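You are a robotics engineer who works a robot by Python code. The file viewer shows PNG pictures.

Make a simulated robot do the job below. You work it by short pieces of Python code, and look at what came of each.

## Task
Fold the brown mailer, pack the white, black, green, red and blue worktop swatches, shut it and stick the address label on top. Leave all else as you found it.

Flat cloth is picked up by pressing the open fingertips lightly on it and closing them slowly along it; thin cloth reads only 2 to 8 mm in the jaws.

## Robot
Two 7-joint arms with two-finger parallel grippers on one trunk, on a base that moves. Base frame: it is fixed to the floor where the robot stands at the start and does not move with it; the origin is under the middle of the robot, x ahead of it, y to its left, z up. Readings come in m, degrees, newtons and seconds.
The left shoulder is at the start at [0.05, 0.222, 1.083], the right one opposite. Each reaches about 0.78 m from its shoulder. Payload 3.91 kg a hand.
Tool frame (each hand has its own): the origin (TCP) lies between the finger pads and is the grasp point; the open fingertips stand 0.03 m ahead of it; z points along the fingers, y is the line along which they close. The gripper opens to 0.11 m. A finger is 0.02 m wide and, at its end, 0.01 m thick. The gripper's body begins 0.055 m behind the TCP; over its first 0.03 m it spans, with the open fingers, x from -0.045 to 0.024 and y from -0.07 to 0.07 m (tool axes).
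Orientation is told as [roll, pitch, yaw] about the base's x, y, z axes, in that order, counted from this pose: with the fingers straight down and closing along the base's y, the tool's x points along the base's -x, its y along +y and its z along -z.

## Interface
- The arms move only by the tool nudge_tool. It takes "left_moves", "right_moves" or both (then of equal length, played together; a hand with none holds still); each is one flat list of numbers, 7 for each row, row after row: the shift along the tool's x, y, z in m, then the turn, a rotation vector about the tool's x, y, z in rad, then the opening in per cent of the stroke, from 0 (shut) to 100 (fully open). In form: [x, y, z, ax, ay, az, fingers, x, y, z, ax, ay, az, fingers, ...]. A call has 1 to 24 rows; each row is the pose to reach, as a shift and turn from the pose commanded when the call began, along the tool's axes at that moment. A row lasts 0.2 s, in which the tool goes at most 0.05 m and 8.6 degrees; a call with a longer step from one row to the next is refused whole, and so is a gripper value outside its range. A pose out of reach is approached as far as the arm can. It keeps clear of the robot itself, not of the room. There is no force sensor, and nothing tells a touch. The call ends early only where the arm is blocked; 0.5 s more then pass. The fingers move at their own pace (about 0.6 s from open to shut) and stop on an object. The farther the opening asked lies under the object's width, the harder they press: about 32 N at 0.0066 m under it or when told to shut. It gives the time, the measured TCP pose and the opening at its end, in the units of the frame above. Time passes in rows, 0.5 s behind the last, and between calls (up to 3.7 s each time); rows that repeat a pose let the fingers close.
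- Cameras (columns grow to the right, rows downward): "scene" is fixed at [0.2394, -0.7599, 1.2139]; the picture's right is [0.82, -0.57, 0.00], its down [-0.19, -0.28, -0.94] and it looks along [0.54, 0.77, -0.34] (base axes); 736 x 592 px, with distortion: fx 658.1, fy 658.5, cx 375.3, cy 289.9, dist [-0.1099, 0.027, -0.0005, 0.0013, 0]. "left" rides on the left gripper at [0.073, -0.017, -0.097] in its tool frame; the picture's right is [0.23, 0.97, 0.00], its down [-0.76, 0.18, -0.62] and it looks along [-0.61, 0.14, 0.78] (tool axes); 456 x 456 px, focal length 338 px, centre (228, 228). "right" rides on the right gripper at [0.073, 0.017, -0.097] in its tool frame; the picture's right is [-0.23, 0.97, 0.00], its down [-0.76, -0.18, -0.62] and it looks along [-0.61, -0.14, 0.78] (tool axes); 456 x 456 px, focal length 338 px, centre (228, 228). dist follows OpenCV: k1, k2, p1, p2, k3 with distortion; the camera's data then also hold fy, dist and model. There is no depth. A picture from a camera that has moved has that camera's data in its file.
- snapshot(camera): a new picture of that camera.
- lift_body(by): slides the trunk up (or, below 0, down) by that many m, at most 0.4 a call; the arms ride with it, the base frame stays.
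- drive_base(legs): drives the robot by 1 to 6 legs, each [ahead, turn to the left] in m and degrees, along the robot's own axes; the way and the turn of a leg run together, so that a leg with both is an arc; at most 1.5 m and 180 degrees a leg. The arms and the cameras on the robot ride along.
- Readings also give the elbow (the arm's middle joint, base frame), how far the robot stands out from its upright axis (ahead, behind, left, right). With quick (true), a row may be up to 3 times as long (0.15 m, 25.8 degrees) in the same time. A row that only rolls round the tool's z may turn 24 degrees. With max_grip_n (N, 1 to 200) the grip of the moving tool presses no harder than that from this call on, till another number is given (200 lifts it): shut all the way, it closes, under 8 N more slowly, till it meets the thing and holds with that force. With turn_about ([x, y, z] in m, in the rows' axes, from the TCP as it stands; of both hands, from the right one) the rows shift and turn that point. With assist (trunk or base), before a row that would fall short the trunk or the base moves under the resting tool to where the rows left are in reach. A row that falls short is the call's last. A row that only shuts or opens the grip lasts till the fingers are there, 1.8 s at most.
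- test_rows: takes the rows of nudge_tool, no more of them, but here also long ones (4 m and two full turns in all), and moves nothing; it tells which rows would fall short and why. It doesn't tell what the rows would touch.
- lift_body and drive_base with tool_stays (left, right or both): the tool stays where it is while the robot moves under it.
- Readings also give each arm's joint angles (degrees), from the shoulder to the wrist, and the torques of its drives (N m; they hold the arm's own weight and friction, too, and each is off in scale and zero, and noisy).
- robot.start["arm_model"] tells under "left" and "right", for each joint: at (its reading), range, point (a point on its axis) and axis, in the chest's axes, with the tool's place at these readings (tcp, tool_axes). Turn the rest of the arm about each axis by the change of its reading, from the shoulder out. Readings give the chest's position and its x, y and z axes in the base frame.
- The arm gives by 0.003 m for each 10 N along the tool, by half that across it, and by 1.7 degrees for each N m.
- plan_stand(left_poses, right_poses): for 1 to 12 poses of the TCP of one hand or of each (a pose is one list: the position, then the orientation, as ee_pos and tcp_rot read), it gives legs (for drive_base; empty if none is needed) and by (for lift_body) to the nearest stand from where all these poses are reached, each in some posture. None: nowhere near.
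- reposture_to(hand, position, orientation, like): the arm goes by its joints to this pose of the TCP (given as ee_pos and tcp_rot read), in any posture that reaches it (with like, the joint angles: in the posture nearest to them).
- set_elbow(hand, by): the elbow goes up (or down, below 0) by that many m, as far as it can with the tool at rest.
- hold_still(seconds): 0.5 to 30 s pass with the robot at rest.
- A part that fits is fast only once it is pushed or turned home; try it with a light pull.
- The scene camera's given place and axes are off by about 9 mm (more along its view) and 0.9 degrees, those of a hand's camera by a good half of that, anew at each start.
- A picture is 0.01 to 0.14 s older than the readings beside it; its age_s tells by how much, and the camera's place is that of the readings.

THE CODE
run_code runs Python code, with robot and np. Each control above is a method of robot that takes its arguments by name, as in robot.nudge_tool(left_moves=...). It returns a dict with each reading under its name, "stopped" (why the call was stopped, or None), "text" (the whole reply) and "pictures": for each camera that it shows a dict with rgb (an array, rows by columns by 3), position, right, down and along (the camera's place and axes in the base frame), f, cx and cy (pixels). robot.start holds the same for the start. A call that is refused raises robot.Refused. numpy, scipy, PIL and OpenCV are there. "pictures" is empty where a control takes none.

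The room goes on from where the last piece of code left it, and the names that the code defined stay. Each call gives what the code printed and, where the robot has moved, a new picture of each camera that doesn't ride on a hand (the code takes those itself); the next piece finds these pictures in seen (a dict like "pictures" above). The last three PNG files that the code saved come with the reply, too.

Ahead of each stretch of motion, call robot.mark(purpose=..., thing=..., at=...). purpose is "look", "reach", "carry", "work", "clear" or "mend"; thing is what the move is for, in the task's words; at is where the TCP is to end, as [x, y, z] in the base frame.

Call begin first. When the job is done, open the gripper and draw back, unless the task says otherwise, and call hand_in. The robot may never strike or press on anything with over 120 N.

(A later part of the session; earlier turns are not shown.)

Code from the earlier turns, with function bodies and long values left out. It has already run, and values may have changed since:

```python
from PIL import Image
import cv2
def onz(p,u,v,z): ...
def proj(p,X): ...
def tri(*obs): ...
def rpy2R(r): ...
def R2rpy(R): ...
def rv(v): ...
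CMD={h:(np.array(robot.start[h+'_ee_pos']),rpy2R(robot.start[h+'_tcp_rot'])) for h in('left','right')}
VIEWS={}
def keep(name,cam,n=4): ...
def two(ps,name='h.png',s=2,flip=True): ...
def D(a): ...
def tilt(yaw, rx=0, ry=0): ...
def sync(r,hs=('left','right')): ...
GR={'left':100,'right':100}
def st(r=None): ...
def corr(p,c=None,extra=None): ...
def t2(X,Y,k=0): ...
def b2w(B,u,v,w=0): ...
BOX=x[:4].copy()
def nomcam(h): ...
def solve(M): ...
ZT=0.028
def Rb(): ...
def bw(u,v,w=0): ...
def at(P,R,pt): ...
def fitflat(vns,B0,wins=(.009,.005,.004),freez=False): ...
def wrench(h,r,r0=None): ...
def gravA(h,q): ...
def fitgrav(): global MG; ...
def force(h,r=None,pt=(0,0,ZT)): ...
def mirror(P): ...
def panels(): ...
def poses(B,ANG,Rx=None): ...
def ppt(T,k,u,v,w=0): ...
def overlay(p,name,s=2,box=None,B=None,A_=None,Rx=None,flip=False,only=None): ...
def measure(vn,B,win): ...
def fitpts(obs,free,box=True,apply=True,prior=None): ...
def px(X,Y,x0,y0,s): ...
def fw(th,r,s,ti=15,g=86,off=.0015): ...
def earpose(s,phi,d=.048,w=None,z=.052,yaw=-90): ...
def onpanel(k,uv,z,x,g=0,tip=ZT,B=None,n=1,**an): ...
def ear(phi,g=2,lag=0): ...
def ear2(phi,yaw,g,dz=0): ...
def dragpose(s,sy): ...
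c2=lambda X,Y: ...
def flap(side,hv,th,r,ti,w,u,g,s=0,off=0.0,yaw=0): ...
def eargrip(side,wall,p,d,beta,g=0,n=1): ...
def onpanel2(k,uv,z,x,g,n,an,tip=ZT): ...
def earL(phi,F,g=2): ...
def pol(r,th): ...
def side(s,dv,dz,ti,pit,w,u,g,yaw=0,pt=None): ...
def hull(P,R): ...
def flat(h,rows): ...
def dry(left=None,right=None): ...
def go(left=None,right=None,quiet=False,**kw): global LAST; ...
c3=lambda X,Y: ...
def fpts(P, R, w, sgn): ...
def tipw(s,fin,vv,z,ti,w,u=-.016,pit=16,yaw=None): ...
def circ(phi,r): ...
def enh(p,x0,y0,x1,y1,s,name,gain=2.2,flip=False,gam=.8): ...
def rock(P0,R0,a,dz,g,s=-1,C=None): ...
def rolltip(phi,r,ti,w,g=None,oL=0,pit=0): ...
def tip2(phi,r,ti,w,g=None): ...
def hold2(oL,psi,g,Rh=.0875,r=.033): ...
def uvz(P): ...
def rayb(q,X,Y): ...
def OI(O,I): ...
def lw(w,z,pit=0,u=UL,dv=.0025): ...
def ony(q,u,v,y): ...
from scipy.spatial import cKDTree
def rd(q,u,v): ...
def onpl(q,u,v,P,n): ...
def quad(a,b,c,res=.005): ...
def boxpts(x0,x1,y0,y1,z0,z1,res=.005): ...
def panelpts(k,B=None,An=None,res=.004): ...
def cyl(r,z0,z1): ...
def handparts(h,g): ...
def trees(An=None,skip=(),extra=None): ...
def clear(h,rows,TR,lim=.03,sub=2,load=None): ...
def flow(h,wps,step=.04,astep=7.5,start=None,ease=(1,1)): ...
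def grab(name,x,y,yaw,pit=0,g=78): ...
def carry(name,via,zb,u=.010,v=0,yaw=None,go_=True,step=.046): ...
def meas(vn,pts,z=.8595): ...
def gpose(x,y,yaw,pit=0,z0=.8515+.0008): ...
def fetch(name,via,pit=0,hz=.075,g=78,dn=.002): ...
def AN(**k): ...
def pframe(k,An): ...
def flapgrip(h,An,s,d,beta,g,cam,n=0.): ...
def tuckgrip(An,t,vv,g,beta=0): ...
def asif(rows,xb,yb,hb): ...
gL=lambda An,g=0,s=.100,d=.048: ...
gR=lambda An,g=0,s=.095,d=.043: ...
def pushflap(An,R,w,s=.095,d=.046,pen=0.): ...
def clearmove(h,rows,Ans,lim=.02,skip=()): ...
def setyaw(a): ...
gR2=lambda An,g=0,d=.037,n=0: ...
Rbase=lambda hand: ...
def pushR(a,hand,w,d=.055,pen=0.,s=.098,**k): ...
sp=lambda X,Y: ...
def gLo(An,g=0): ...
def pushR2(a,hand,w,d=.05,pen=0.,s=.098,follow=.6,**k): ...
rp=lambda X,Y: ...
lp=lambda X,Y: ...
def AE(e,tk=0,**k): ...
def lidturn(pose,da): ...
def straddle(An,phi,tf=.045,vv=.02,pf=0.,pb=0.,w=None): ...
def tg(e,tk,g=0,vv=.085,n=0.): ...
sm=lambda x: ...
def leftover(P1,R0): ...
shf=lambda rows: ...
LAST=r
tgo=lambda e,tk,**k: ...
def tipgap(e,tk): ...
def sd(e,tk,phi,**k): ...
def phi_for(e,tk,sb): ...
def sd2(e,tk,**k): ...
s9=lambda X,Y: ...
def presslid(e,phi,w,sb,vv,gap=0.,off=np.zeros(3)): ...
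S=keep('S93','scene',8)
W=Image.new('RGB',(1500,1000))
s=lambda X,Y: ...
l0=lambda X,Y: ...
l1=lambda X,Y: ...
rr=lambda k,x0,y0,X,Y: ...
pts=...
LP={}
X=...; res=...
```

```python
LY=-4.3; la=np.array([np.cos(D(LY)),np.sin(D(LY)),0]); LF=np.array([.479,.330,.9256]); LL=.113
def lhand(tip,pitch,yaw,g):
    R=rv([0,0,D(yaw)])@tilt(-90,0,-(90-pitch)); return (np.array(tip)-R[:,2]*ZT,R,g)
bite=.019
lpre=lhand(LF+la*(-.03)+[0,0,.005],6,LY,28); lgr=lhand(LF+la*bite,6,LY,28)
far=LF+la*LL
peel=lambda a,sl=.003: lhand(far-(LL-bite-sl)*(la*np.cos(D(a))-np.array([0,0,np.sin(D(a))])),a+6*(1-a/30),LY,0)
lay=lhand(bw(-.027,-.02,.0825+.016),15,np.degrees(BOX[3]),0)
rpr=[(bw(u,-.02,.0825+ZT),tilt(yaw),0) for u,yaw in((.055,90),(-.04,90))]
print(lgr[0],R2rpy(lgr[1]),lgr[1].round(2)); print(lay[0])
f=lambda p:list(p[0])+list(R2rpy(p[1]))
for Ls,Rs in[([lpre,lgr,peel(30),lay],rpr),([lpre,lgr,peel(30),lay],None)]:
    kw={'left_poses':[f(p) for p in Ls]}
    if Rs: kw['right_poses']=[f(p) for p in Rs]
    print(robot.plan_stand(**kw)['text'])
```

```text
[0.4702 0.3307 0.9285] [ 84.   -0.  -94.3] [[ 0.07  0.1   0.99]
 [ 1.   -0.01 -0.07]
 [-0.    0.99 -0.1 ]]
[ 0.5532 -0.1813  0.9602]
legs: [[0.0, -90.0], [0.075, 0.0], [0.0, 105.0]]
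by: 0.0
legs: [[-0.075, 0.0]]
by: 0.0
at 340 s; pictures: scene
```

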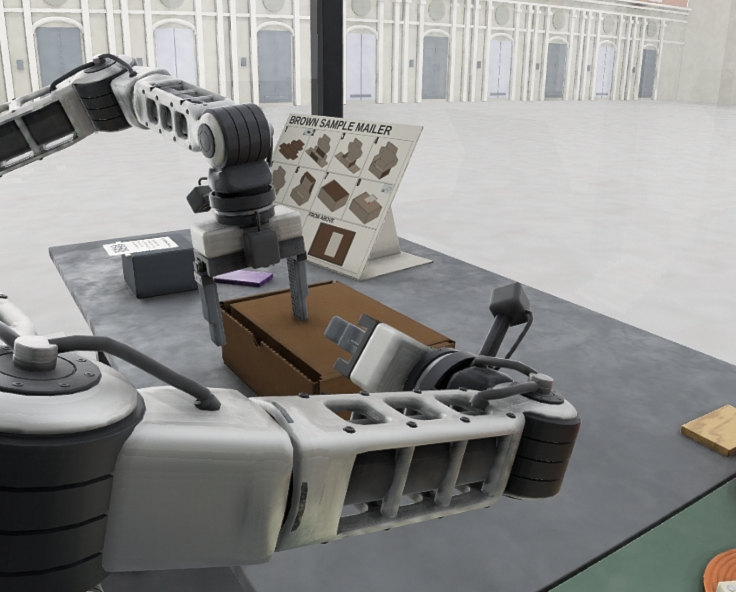

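```python
hd=D(LAST['robot x, y, heading'][2]); fw=np.array([np.cos(hd),np.sin(hd),0])
def shifted(rows,db,dz): return [(r[0]+db*fw-[0,0,dz],r[1],r[2]) for r in rows]
upL=(CMD['left'][0]+[0,0,.06],CMD['left'][1],GR['left'])
pk=peel(30)
def tryL(db,dz):
    Ls=[lhand((.45,.12,1.02),40,0,30),lpre,lgr,peel(15),pk,(pk[0]+[0,0,.05],pk[1],0),lhand((.55,.1,1.06),25,0,0),(lay[0]+[0,0,.05],lay[1],0),lay,(lay[0]+[-.06,0,.01],lay[1],20)]
    return dry([upL]+shifted(Ls,db,dz))
def tryR(db,dz,tl=0,ty=0):
    R=tilt(90,tl,-ty); Rs=[(bw(u,-.02,.0825+h)-R[:,2]*ZT,R,0) for u,h in((.055,.05),(.06,0),(-.04,0),(-.04,.05))]
    return dry(None,[(CMD['right'][0]+[0,0,.04],CMD['right'][1],0)]+shifted(Rs,db,dz))
print(tilt(90,20,-15)[:,2])
for db,dz in[(.10,0),(.14,0),(.18,0),(.10,.1),(.13,.08)]:
    print('---',db,dz); tryL(db,dz); tryR(db,dz); tryR(db,dz,10,20)
```

```text
[ 0.2432  0.342  -0.9077]
--- 0.1 0
dry 11 rows: left hand would fall short: row 3, 4, 5, 6, 7 (row 3: joint 4 at its end (1 is at the shoulder); short by 0.238 m and 34.0 degrees; another posture of the arm reaches the last pose; with assist the robot looks for a place from which the rows are in reach)
dry 5 rows: every row is in reach
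dry 5 rows: every row is in reach
--- 0.14 0
dry 11 rows: left hand would fall short: row 3, 4, 5 (row 3: joint 4 at its end (1 is at the shoulder); short by 0.192 m and 28.0 degrees; another posture of the arm reaches the last pose; with assist the robot looks for a place from which the rows are in reach)
dry 5 rows: right hand would fall short: row 2, 3 (row 2: the arm is stretched; short by 0.011 m and 5.0 degrees; another posture of the arm reaches the last pose; with assist the robot looks for a place from which the rows are in reach)
dry 5 rows: every row is in reach
--- 0.18 0
dry 11 rows: every row is in reach
dry 5 rows: right hand would fall short: row 2, 3, 4 (row 2: the arm is stretched; short by 0.033 m and 13.0 degrees; another posture of the arm reaches the last pose; with assist the robot looks for a place from which the rows are in reach)
dry 5 rows: every row is in reach
--- 0.1 0.1
dry 11 rows: left hand would fall short: row 2, 3, 4, 5, 6, 7, 8 (row 2: joint 4 at its end (1 is at the shoulder); short by 0.019 m and 3.0 degrees; another posture of the arm reaches the last pose; with assist the robot looks for a place from which the rows are in reach)
dry 5 rows: every row is in reach
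dry 5 rows: every row is in reach
--- 0.13 0.08
dry 11 rows: left hand would fall short: row 3 (row 3: joint 4 at its end (1 is at the shoulder); short by 0.215 m and 31.0 degrees; another posture of the arm reaches the last pose; with assist the robot looks for a place from which the rows are in reach)
dry 5 rows: right hand would fall short: row 3 (row 3: the arm would meet the other arm; short by 0.038 m and 0.0 degrees; another posture of the arm reaches the last pose; with assist the robot looks for a place from which the rows are in reach)
dry 5 rows: every row is in reach
at 340 s; pictures: scene
```

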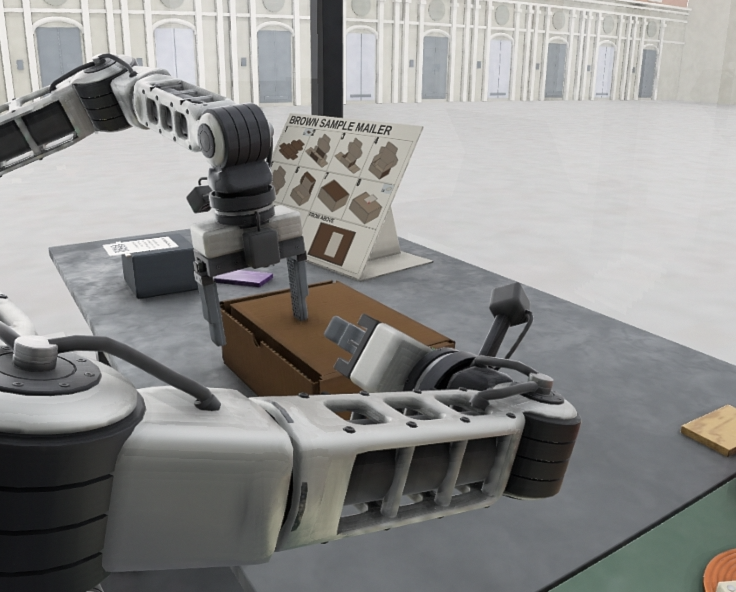

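```python
P,R=CMD['left']
robot.mark(purpose='work',thing='brown mailer lid',at=(P-[0,0,.005]).tolist())
go([(P-[0,0,.003],R,GR['left']),(P-[0,0,.005],R,GR['left'])],None); print(force('left'))
S=keep('S94','scene',3); enh(S,205,230,465,460,4.5,'s.png',gain=2.)
```

```text
left [0.535, -0.1394, 0.9575] [5.3, -0.1, -91.7] w 0.0912 err mm [-0.7  0.   2.6] deg [-0.1 -0.3  0. ] q [112, -10, -100, 80, 108, -80, -6] tq [9.71, 1.01, 2.89, -2.17, 0.12, 0.37, 0.23]
right [0.5283, -0.3496, 0.9954] [-89.8, 55.0, -180.0] w 0.0048 err mm [-0.5 -0.8  1.1] deg [-0.1 -0.  -0.3] q [77, 87, -93, 88, 0, 88, -71] tq [5.8, 2.1, 5.67, 0.2, 1.07, 0.45, -0.14]
t 340.6 chest [0.1559, -0.0154, 1.0812]
[ 0.5 -0.4 -7.4]
at 341 s; pictures: scene, s.png
```

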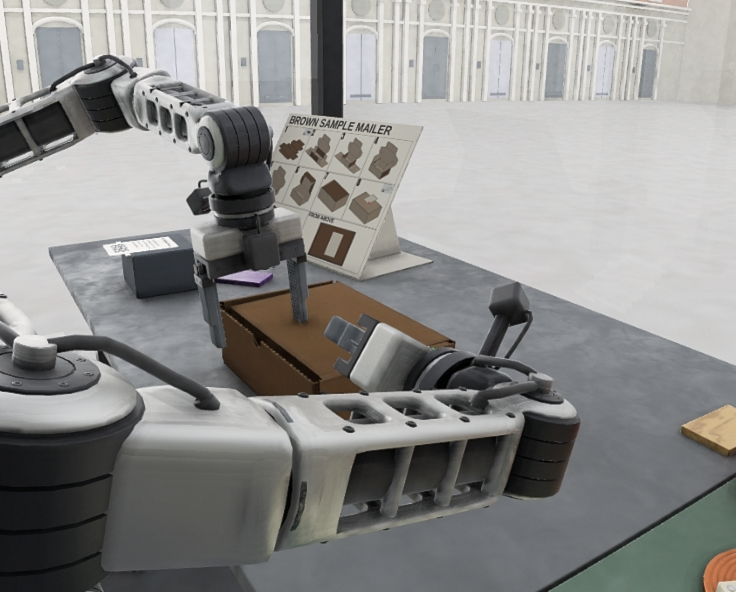

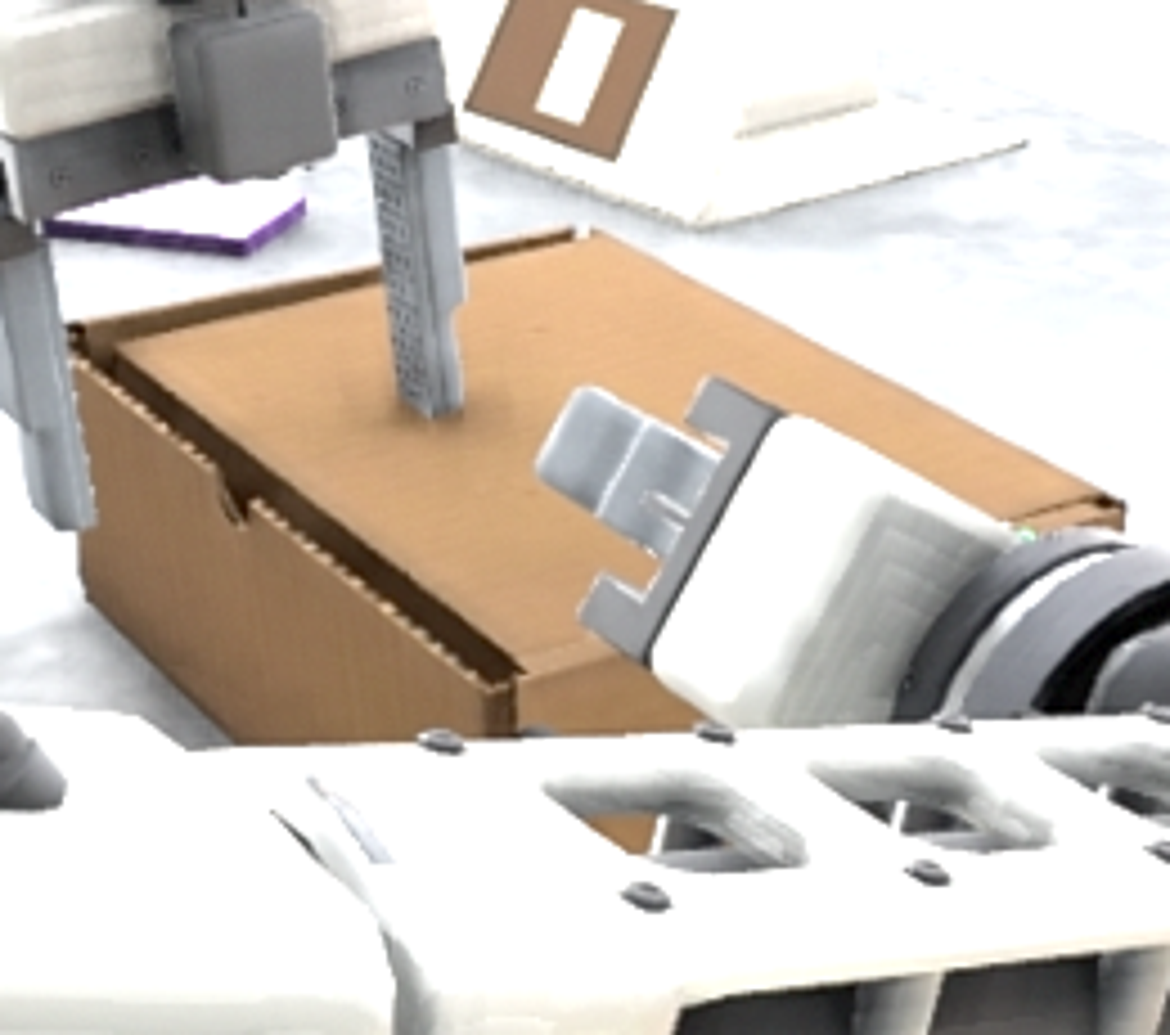

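```python
P,R=CMD['left']; R2_=rv([0,-D(14),0])@R
RL=flow('left',[(P+[-.004,.004,.025],R,GR['left']),(P+[-.005,.03,.07],R2_,60)],step=.035)
assert 'short' not in dry(RL)
robot.mark(purpose='clear',thing='brown mailer lid',at=RL[-1][0].tolist())
go(RL,None,quiet=True)
S=keep('S95','scene',3); enh(S,205,230,465,460,4.5,'s.png',gain=2.); keep('L95','left',3); keep('R95','right',3)
robot.mark(purpose='reach',thing='address label',at=(RL[-1][0]-.18*fw).tolist())
r=robot.drive_base(legs=[[-.18,0]]); LAST=r; print(r['stopped'],r['robot x, y, heading']); sync(r); st()
S=keep('S96','scene',4); enh(S,205,230,465,460,4.5,'s2.png',gain=2.); two([VIEWS['L95'],VIEWS['R95']])
```

```text
dry 4 rows: every row is in reach
None [-0.0251, -0.0203, 0.8]
left [0.3477, -0.1154, 1.0247] [18.9, 0.2, -92.1] w 0.0663 err mm [0. 0. 0.] deg [0. 0. 0.] q [123, -3, -97, 93, 104, -81, 1] tq [10.69, 2.77, 4.64, -3.32, -0.25, 0.13, 0.19]
right [0.3457, -0.3548, 0.9945] [-90.0, 55.1, 179.8] w 0.0048 err mm [0. 0. 0.] deg [0. 0. 0.] q [77, 87, -93, 88, 0, 88, -71] tq [6.33, 1.96, 5.59, 0.11, 1.02, 0.42, -0.17]
t 343.6 chest [-0.0266, -0.0189, 1.082]
at 344 s; pictures: scene, s.png, s2.png, h.png
```

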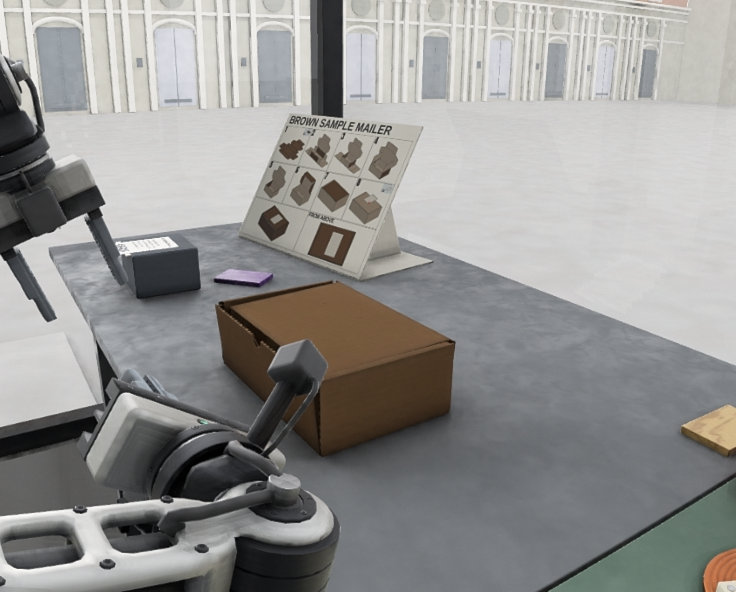

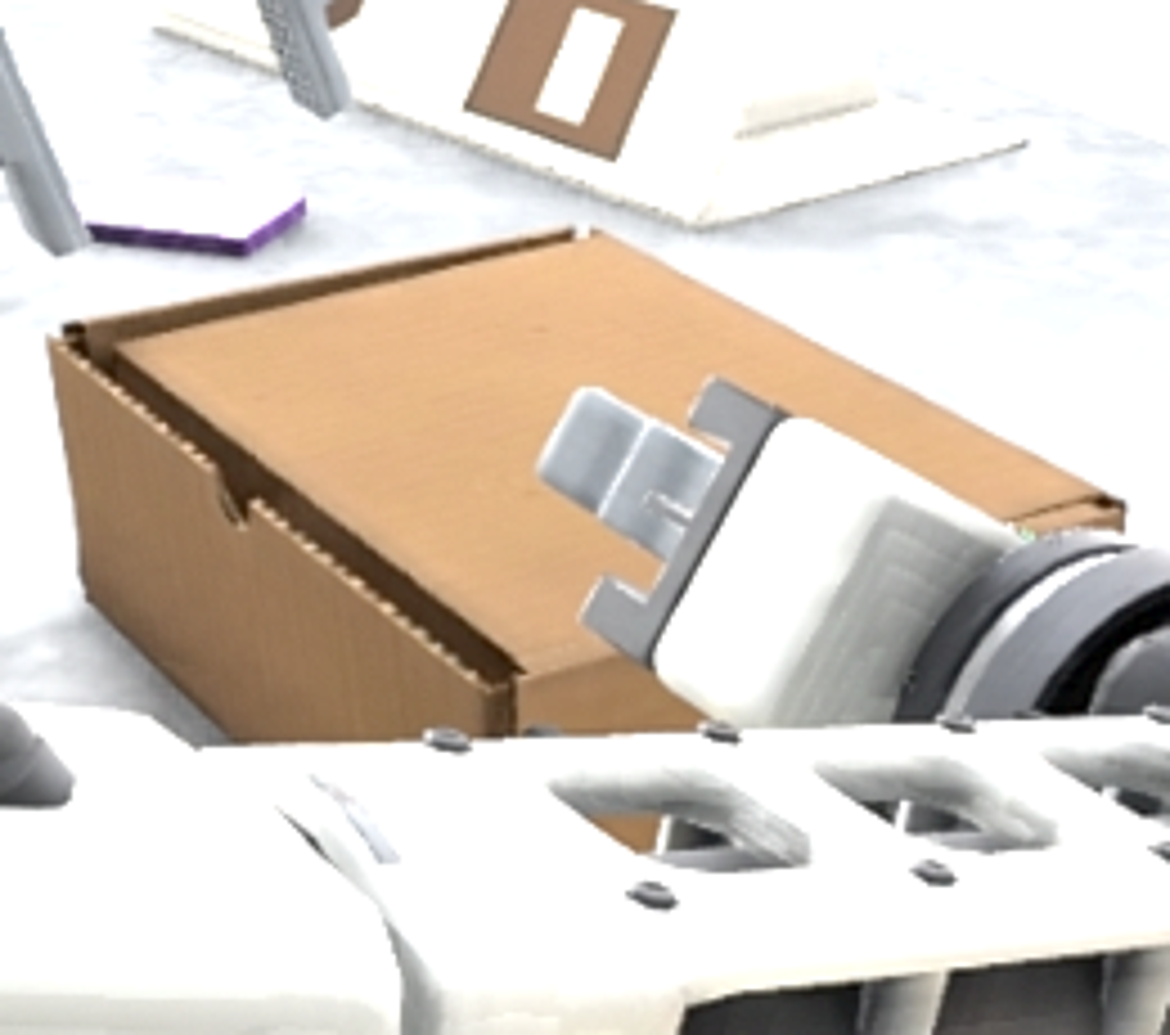

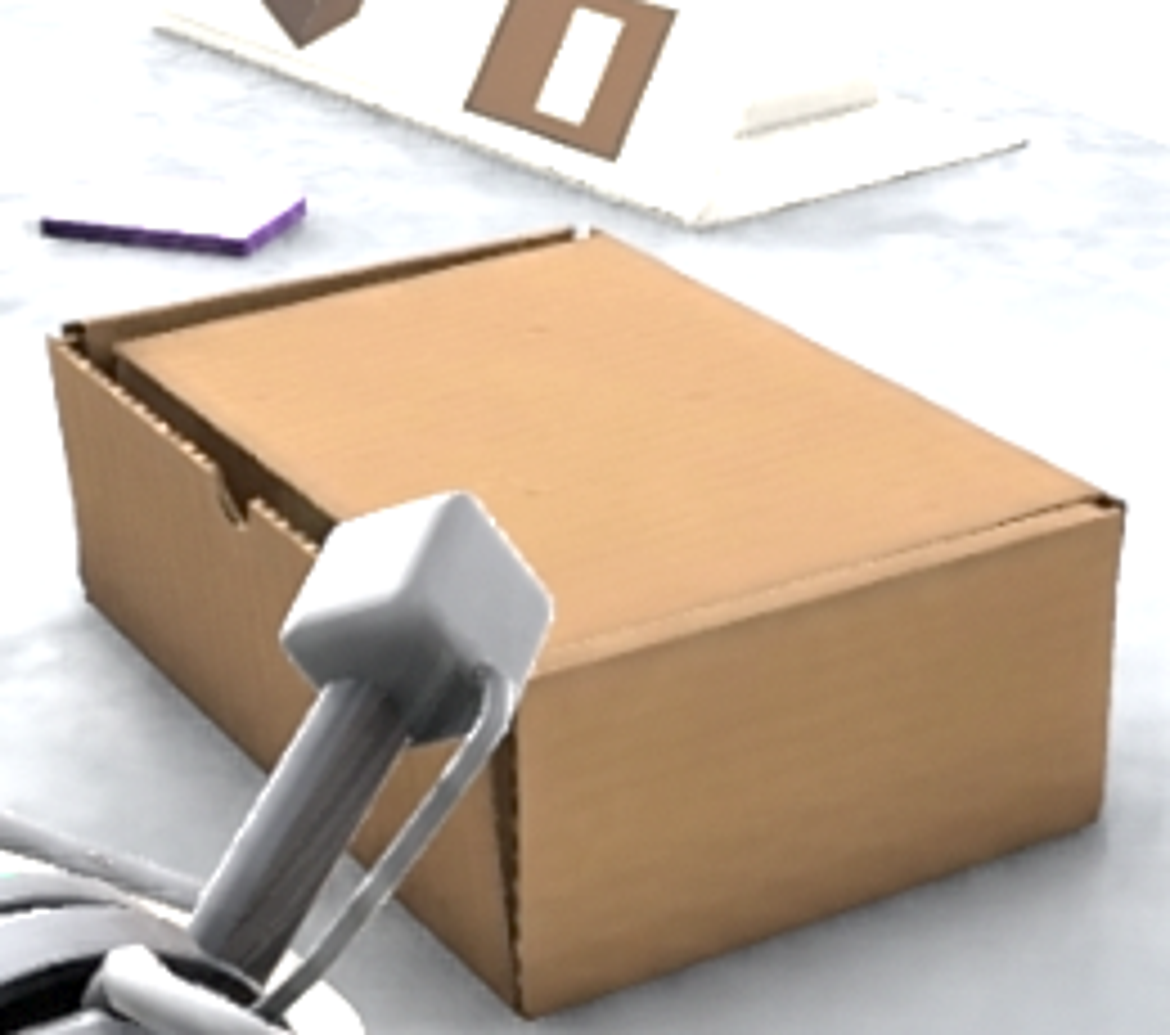

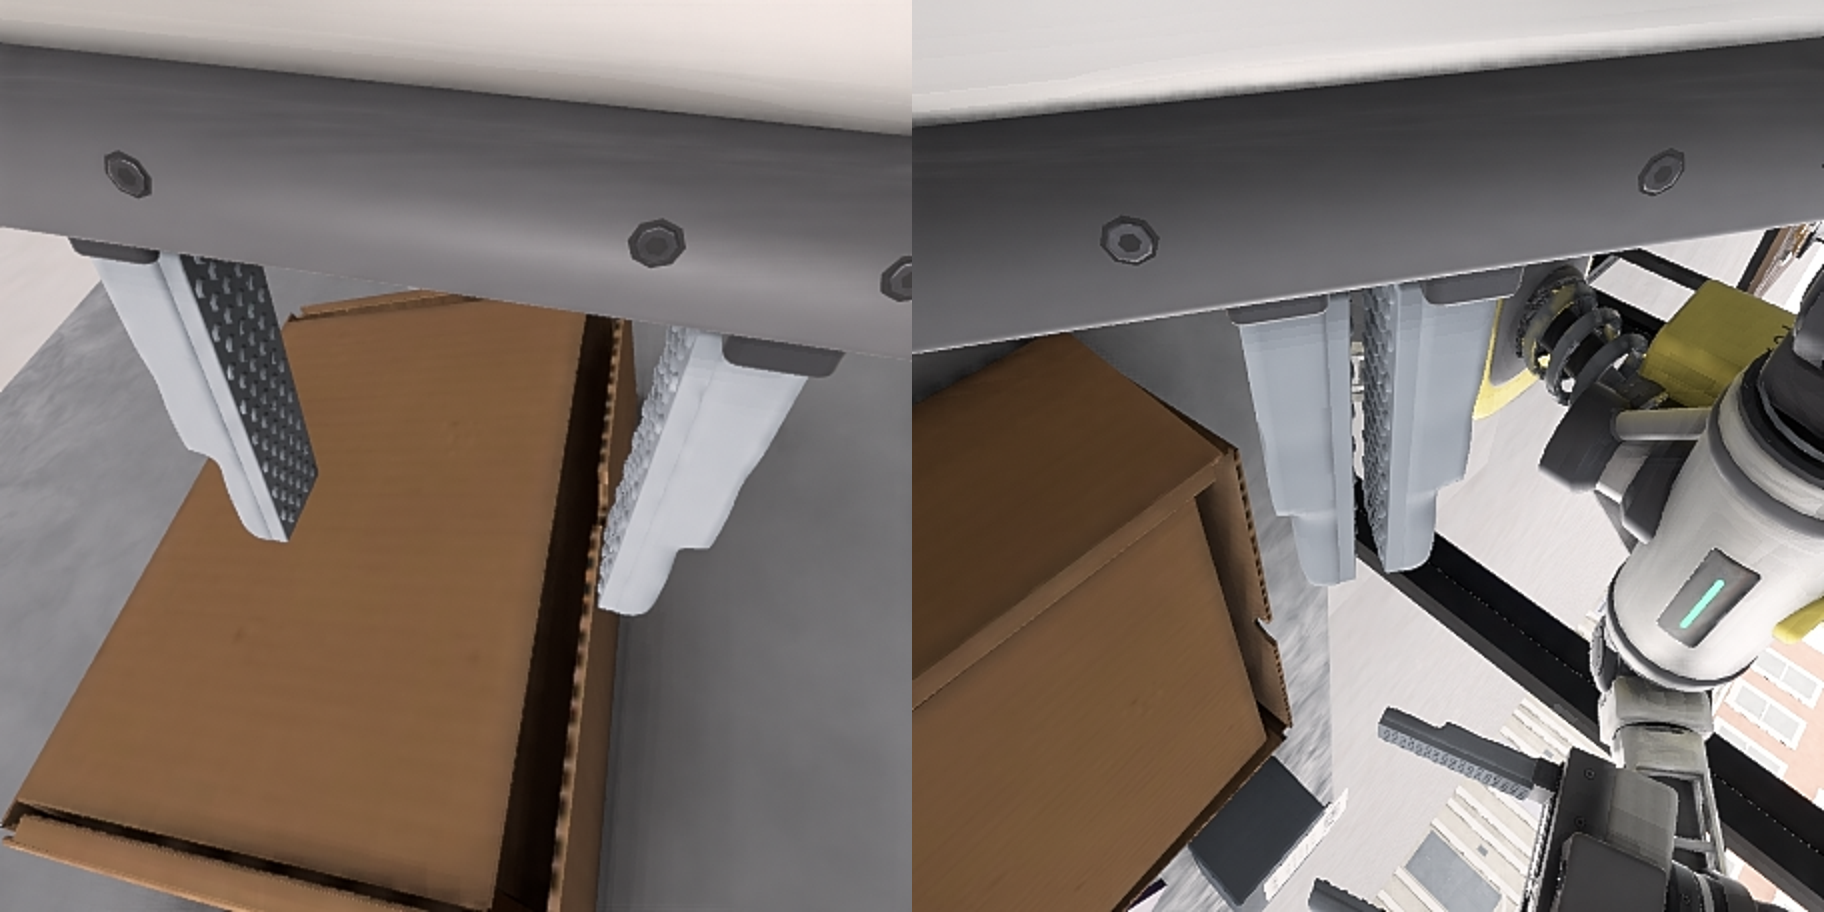

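```python
lpre=lhand(LF+la*(-.02)+[0,0,.003],7,LY,28)
for wp in [[lhand((.44,.12,1.0),45,-2,40),lhand((.455,.29,.95),18,LY,28)],[lhand((.45,.12,1.02),45,-2,40),lhand((.46,.30,.96),22,LY,28)]]:
    RL=flow('left',wp+[lpre],step=.045,astep=8,ease=(1,2))
    t_=dry(RL)
    if 'short' not in t_: break
disp=boxpts(.503,.635,.265,.40,.85,.926,.005); lab=np.array([LF+la*a+np.array([-la[1],la[0],0])*b for a in np.linspace(0,LL,30) for b in np.linspace(-.038,.038,20)])
TRl={'disp':cKDTree(disp),'label':cKDTree(lab)}
clear('left',RL,TRl,.04)
assert 'short' not in t_
robot.mark(purpose='reach',thing='address label',at=lpre[0].tolist())
go(RL,None)
L=keep('L97','left'); S=keep('S97','scene',6); two([L]); enh(S,40,190,220,320,6,'s.png',gain=1,gam=1)
```

```text
dry 13 rows: every row is in reach
left clearance: {'fing-label': (24, 10.5), 'body-table': (18, 12)}
left [0.4314, 0.3349, 0.9327] [83.0, 0.0, -94.4] w 0.0315 err mm [0.1 1.3 0.7] deg [ 0.  -0.  -0.1] q [99, 90, -128, 127, -38, -37, 29] tq [6.05, -2.63, 4.83, 0.97, -0.59, -0.42, 0.15]
right [0.3452, -0.3548, 0.9945] [-90.0, 55.1, 179.8] w 0.0048 err mm [-0.5  0.   0. ] deg [0. 0. 0.] q [77, 87, -93, 88, 0, 88, -71] tq [6.36, 2.28, 5.87, 0.31, 1.04, 0.44, -0.13]
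t 347.0 chest [-0.0274, -0.0186, 1.0825]
at 347 s; pictures: scene, h.png, s.png
```

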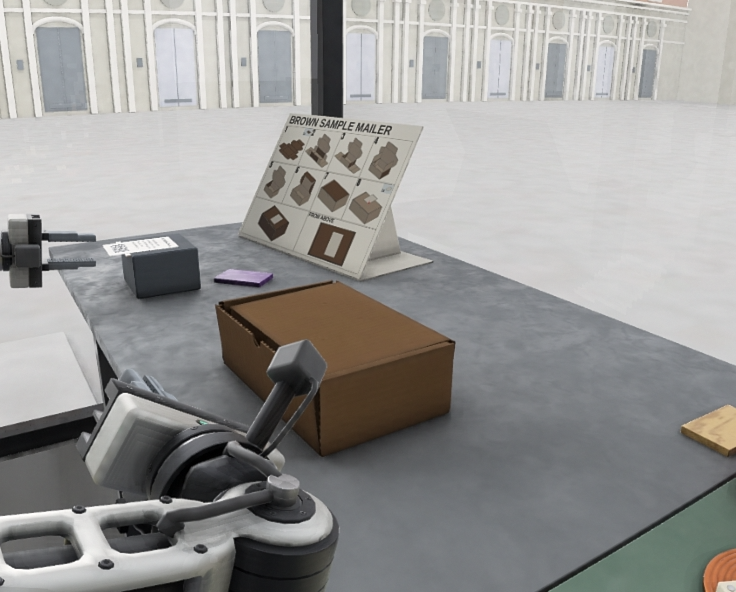

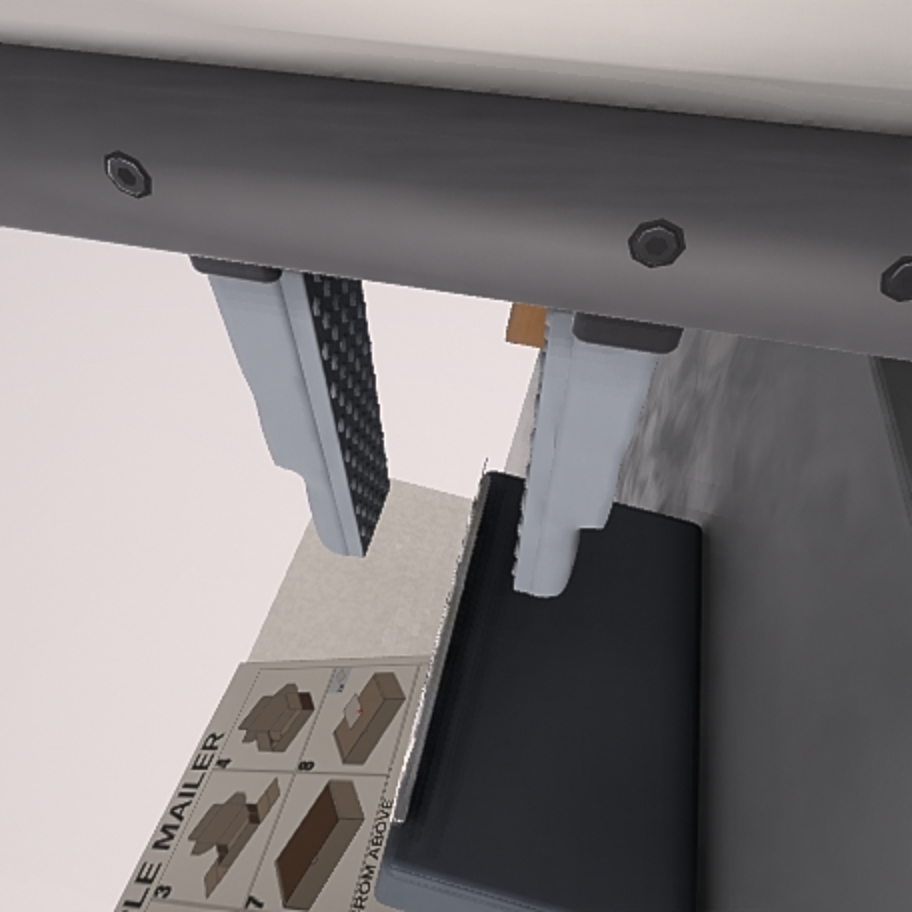

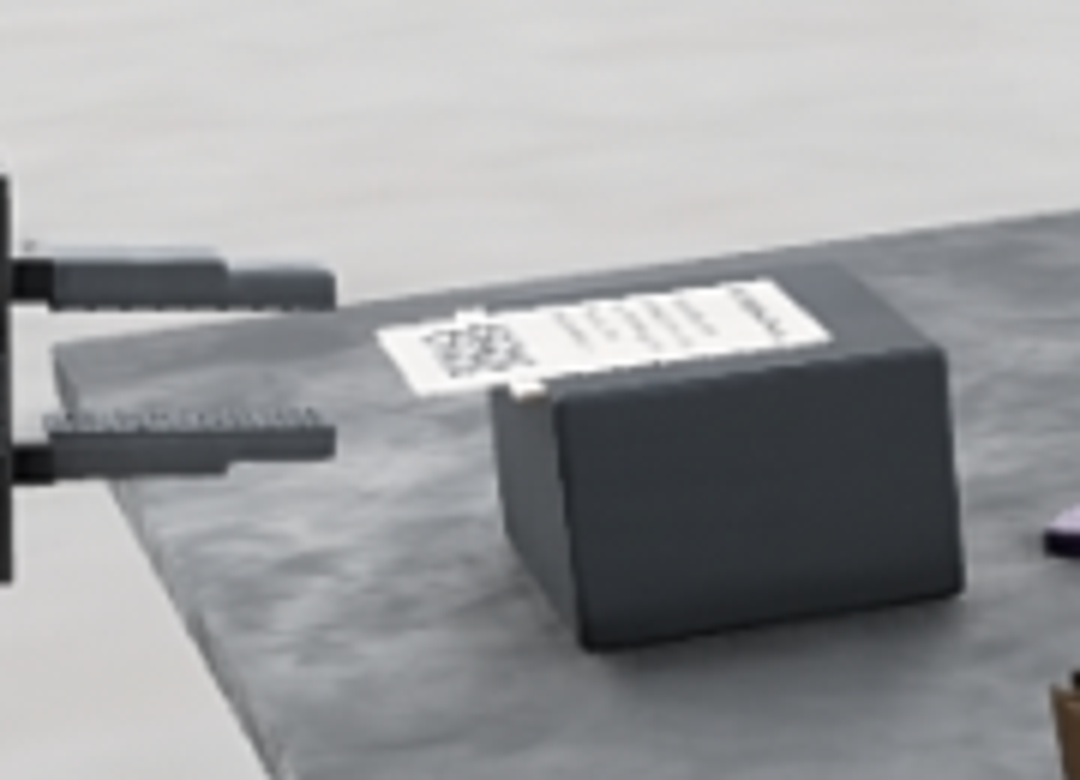

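```python
q=corr(VIEWS['L97']); print(q['position'])
enh(VIEWS['L97'],190,20,290,250,5,'l.png',gain=1.2,gam=1,flip=True)
for nm,X in LP.items():
    uv=proj(q,X)[0]; print(nm,((455.5-uv[0])*2).round(),((455.5-uv[1])*2).round())
X,res=tri((q,*t2(486,459)),s(160,290)); print('FR',X.round(4),res)
X,res=tri((q,*t2(402,822)),s(213,178)); print('strip FL',X.round(4),res)
X,res=tri((q,*t2(397,795)),s(103,203)); print('FL?',X.round(4),res)
P=np.array(LAST['left_ee_pos']);R=rpy2R(LAST['left_tcp_rot'])
for sy in(1,-1):
    t=P+R@[-.01,sy*.0157,ZT]; print(t.round(4),proj(corr(VIEWS['S97']),t)[0], ((proj(corr(VIEWS['S97']),t)[0]+.5-[40,190])*6).round())
```

```text
[0.3363 0.4193 0.9263]
FL 419.0 739.0
BL 391.0 821.0
FR 491.0 452.0
BR 445.0 625.0
stripFL 403.0 820.0
stripFR 488.0 473.0
blockFRtop 489.0 467.0
FR [0.4759 0.2935 0.9259] [0.0007, 0.0007]
strip FL [0.5085 0.3793 0.9244] [0.0003, 0.0003]
FL? [0.4847 0.3798 0.9247] [0.0021, 0.0021]
[0.4602 0.3227 0.9449] [ 94.1134 241.4616] [328. 312.]
[0.4564 0.3229 0.9137] [ 94.0101 260.1352] [327. 424.]
at 347 s; pictures: l.png
```

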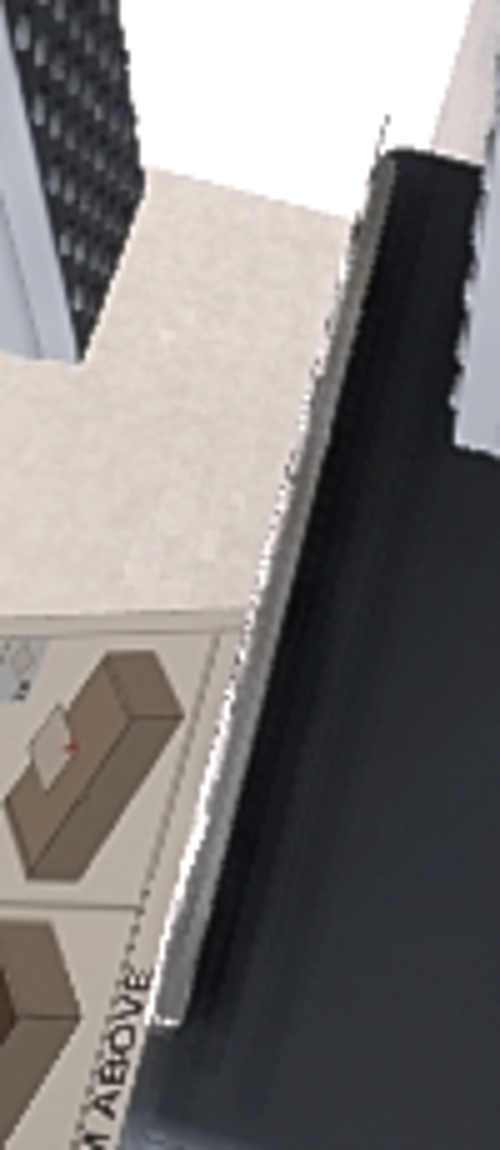

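```python
LF=np.array([.4792,.331,.9266]); bite=.018; far=LF+la*LL
lgr=lhand(LF+la*bite,5,LY,24)
RL=flow('left',[lgr],step=.02,ease=(1,1))+[(lgr[0],lgr[1],0)]
peel=lambda a,sl: lhand(far-(LL-bite-sl)*(la*np.cos(D(a))-np.array([0,0,np.sin(D(a))])),a+5,LY,0)
PL=[peel(a,sl) for a,sl in((3,.0003),(8,.001),(14,.002),(20,.0025))]
assert 'short' not in dry(RL+PL)
robot.mark(purpose='reach',thing='address label',at=lgr[0].tolist())
go(RL,None); print(force('left'))
L=keep('L98','left',2); S=keep('S98','scene',4); enh(S,40,190,220,320,6,'s0.png',gain=1,gam=1)
robot.mark(purpose='work',thing='address label',at=PL[-1][0].tolist())
go(PL,None); print(force('left'))
L2=keep('L99','left',2); S=keep('S99','scene',4); two([L,L2]); enh(S,40,170,220,300,6,'s.png',gain=1,gam=1)
```

```text
dry 9 rows: every row is in reach
left [0.4684, 0.331, 0.9294] [85.1, 0.0, -94.3] w 0.0002 err mm [-0.9 -0.7  0.4] deg [-0.  -0.1 -0. ] q [97, 82, -127, 120, -41, -41, 36] tq [6.2, -2.42, 4.75, 0.6, -0.35, -0.02, 0.21]
right [0.3452, -0.3548, 0.9945] [-90.0, 55.1, 179.8] w 0.0048 err mm [-0.5  0.   0. ] deg [0. 0. 0.] q [77, 87, -93, 88, 0, 88, -71] tq [6.04, 1.92, 5.6, 0.44, 1.06, 0.44, -0.14]
t 348.7 chest [-0.0274, -0.0186, 1.0825]
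[ 5.8 -1.8 -3.7]
left [0.4793, 0.3322, 0.97] [64.8, 0.4, -94.3] w 0.0002 err mm [-0.6  1.3 -0.1] deg [0.4 0.2 0. ] q [118, 82, -126, 121, 30, -35, -22] tq [7.94, -5.16, 5.82, -0.62, -0.51, 0.43, 0.15]
right [0.3453, -0.3547, 0.9945] [-90.0, 55.1, 179.8] w 0.0048 err mm [-0.4  0.1  0. ] deg [0. 0. 0.] q [77, 87, -93, 88, 0, 88, -71] tq [6.27, 2.3, 5.6, 0.39, 1.05, 0.43, -0.11]
t 350.0 chest [-0.0273, -0.0186, 1.0824]
[ 5.6 -0.4 -1.9]
at 350 s; pictures: scene, s0.png, h.png, s.png
```

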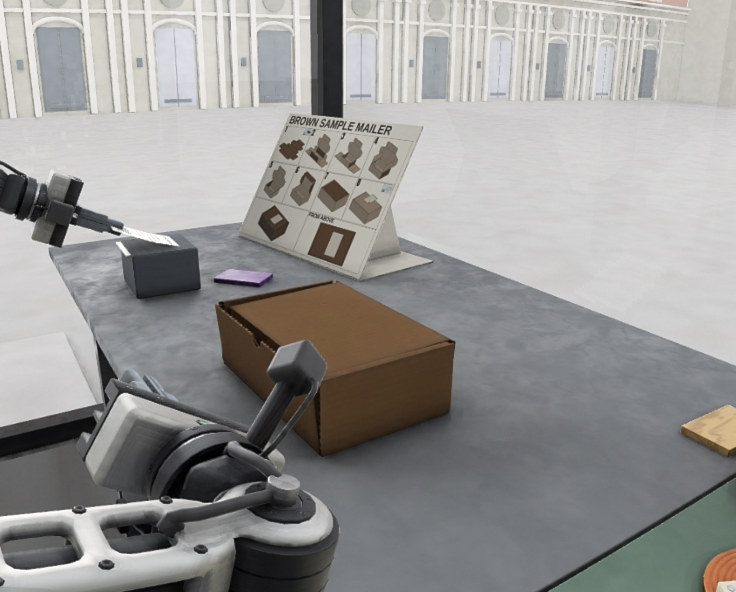

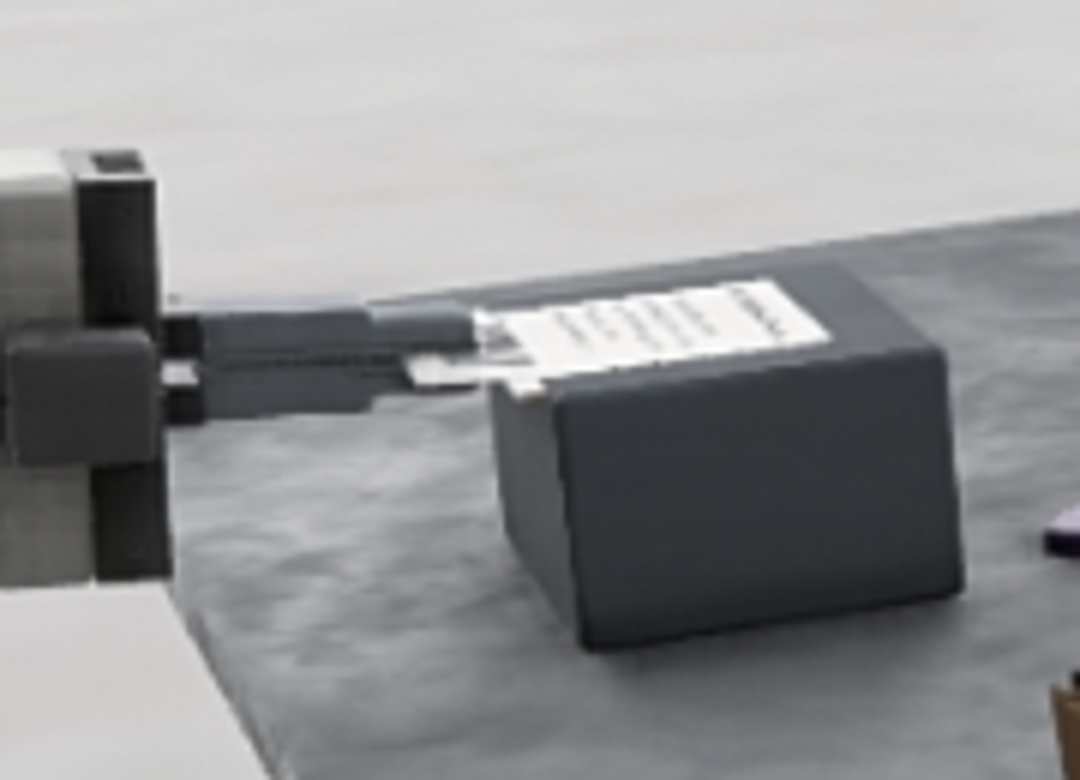

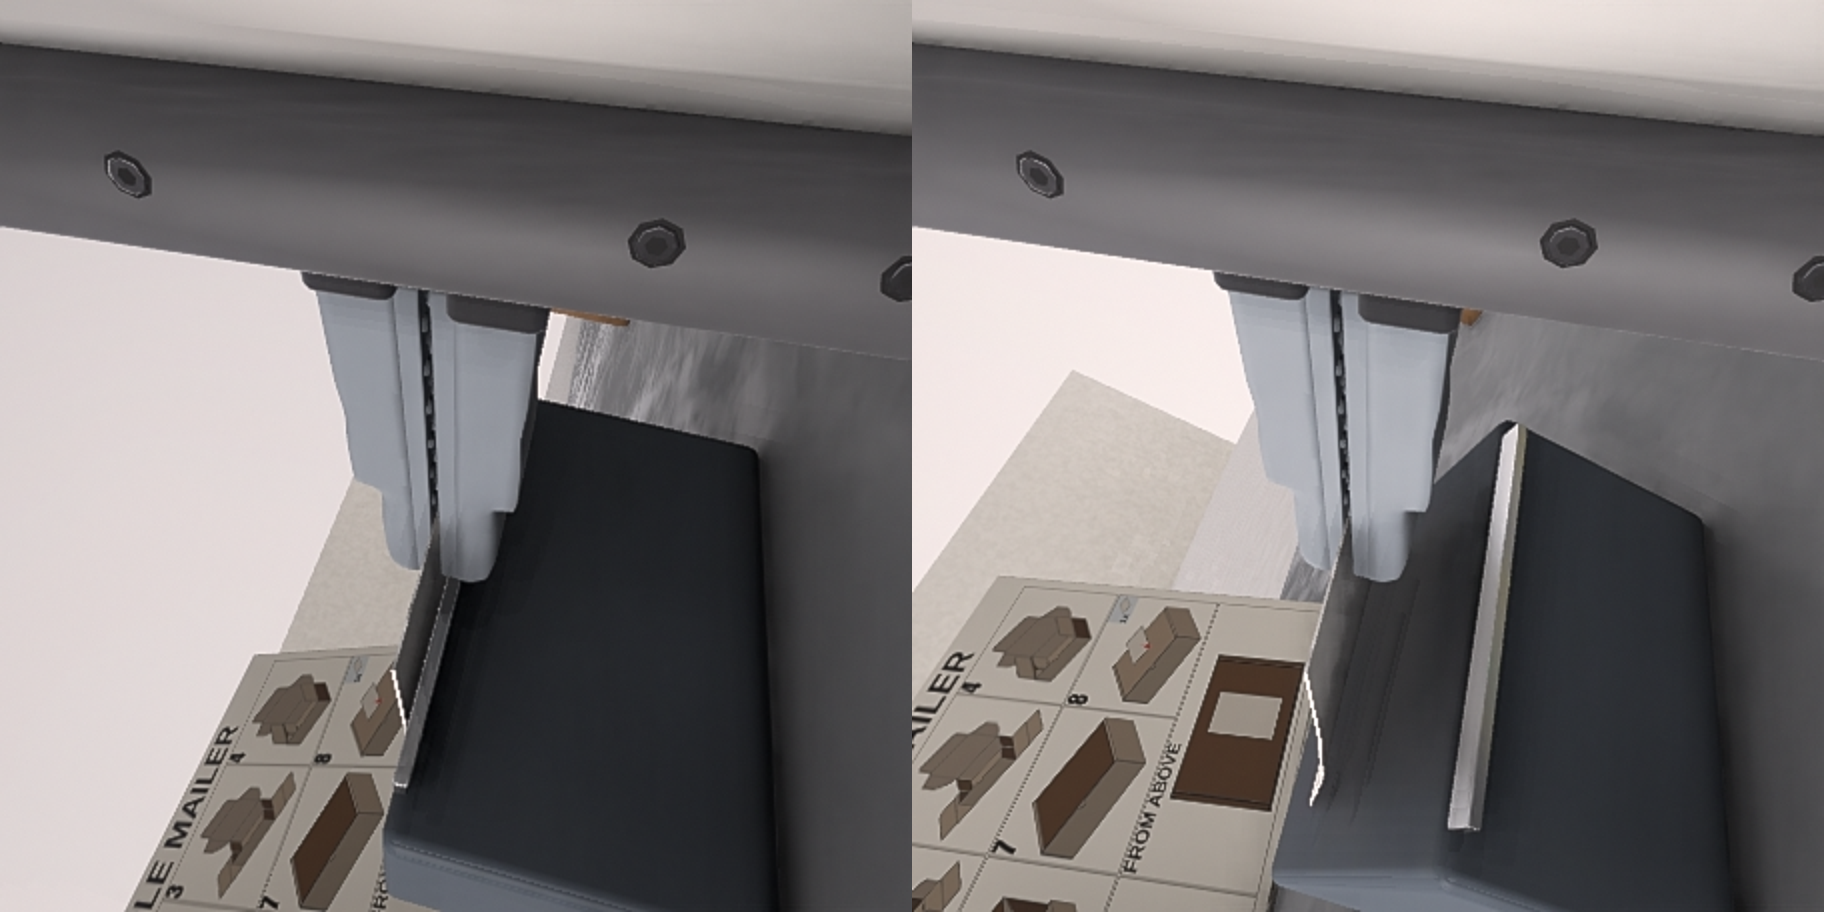

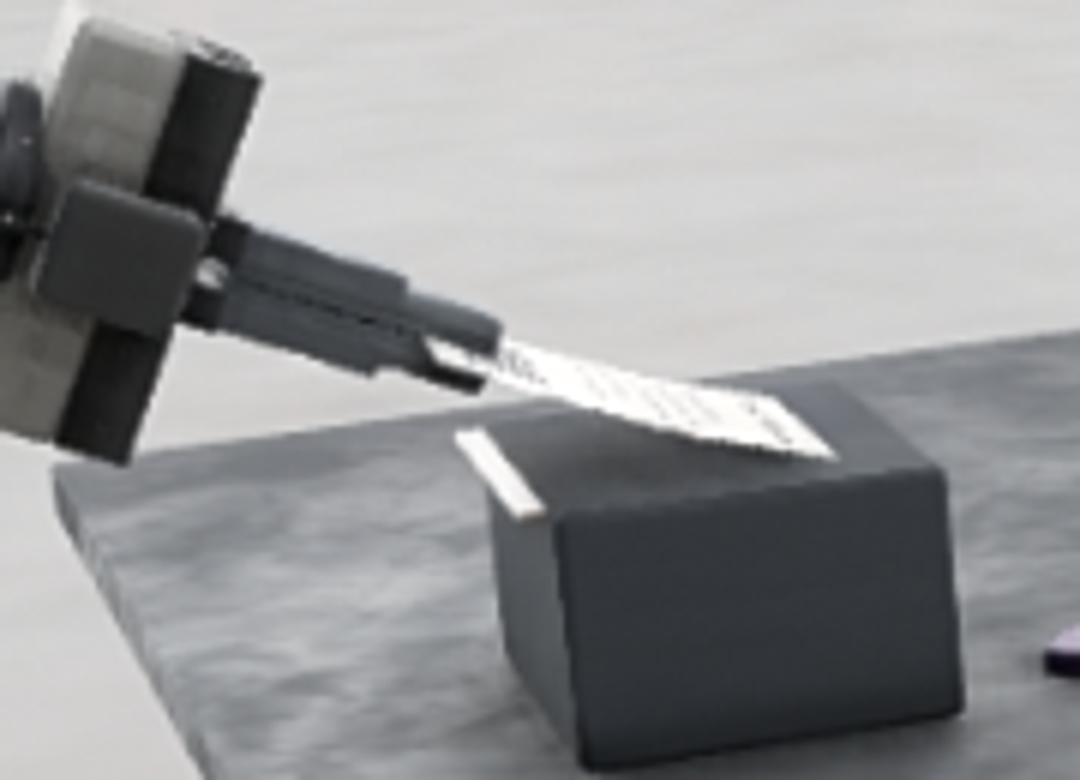

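```python
p=keep('L100','left',8)
src=np.float32([t2(1171-912,797),t2(1218-912,655),t2(1305-912,662),t2(1272-912,810)])  # card top-left, top-right, bottom-right, bottom-left
dst=np.float32([[300,500],[810,500],[810,840],[300,840]])
H=cv2.getPerspectiveTransform(src,dst); im=cv2.warpPerspective(p['rgb'],np.diag([1,1,1.])@np.array([[1,0,0],[0,1,250],[0,0,1.]])@H,(1100,1200),flags=cv2.INTER_CUBIC)
Image.fromarray(np.clip(im*1.5,0,255).astype(np.uint8)).save('c.png')
lb=cv2.perspectiveTransform(np.float32([[t2(X-912,Y) for X,Y in[(1216,692),(1279,697),(1272,738),(1207,733)]]]),H)[0]; print(((lb-[555,670])/2000).round(3))
q=corr(VIEWS['L95']); S6=corr(VIEWS['S95']); R5=corr(VIEWS['R95'])
C={'FL':tri((q,*t2(492,908)),(S6,*s9(113,345)),(R5,*t2(1268-912,733))),'BL':tri((q,*t2(17,801)),(S6,*s9(597,229))),'FR':tri((S6,*s9(523,671)),(R5,*t2(1196-912,496))),'BR':tri((q,*t2(293,320)),(S6,*s9(1097,496)))}
for k,(X,res) in C.items(): print(k,X.round(4),res)
```

```text
[[ 0.055 -0.066]
 [ 0.056  0.052]
 [-0.017  0.057]
 [-0.02  -0.059]]
FL [ 0.5377 -0.0501  0.9312] [0.0018, 0.0015, 0.0029]
BL [ 0.6946 -0.0518  0.939 ] [0.0005, 0.0005]
FR [ 0.5318 -0.2806  0.9315] [0.0002, 0.0002]
BR [ 0.6883 -0.2867  0.9374] [0.0006, 0.0006]
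at 350 s; pictures: c.png
```

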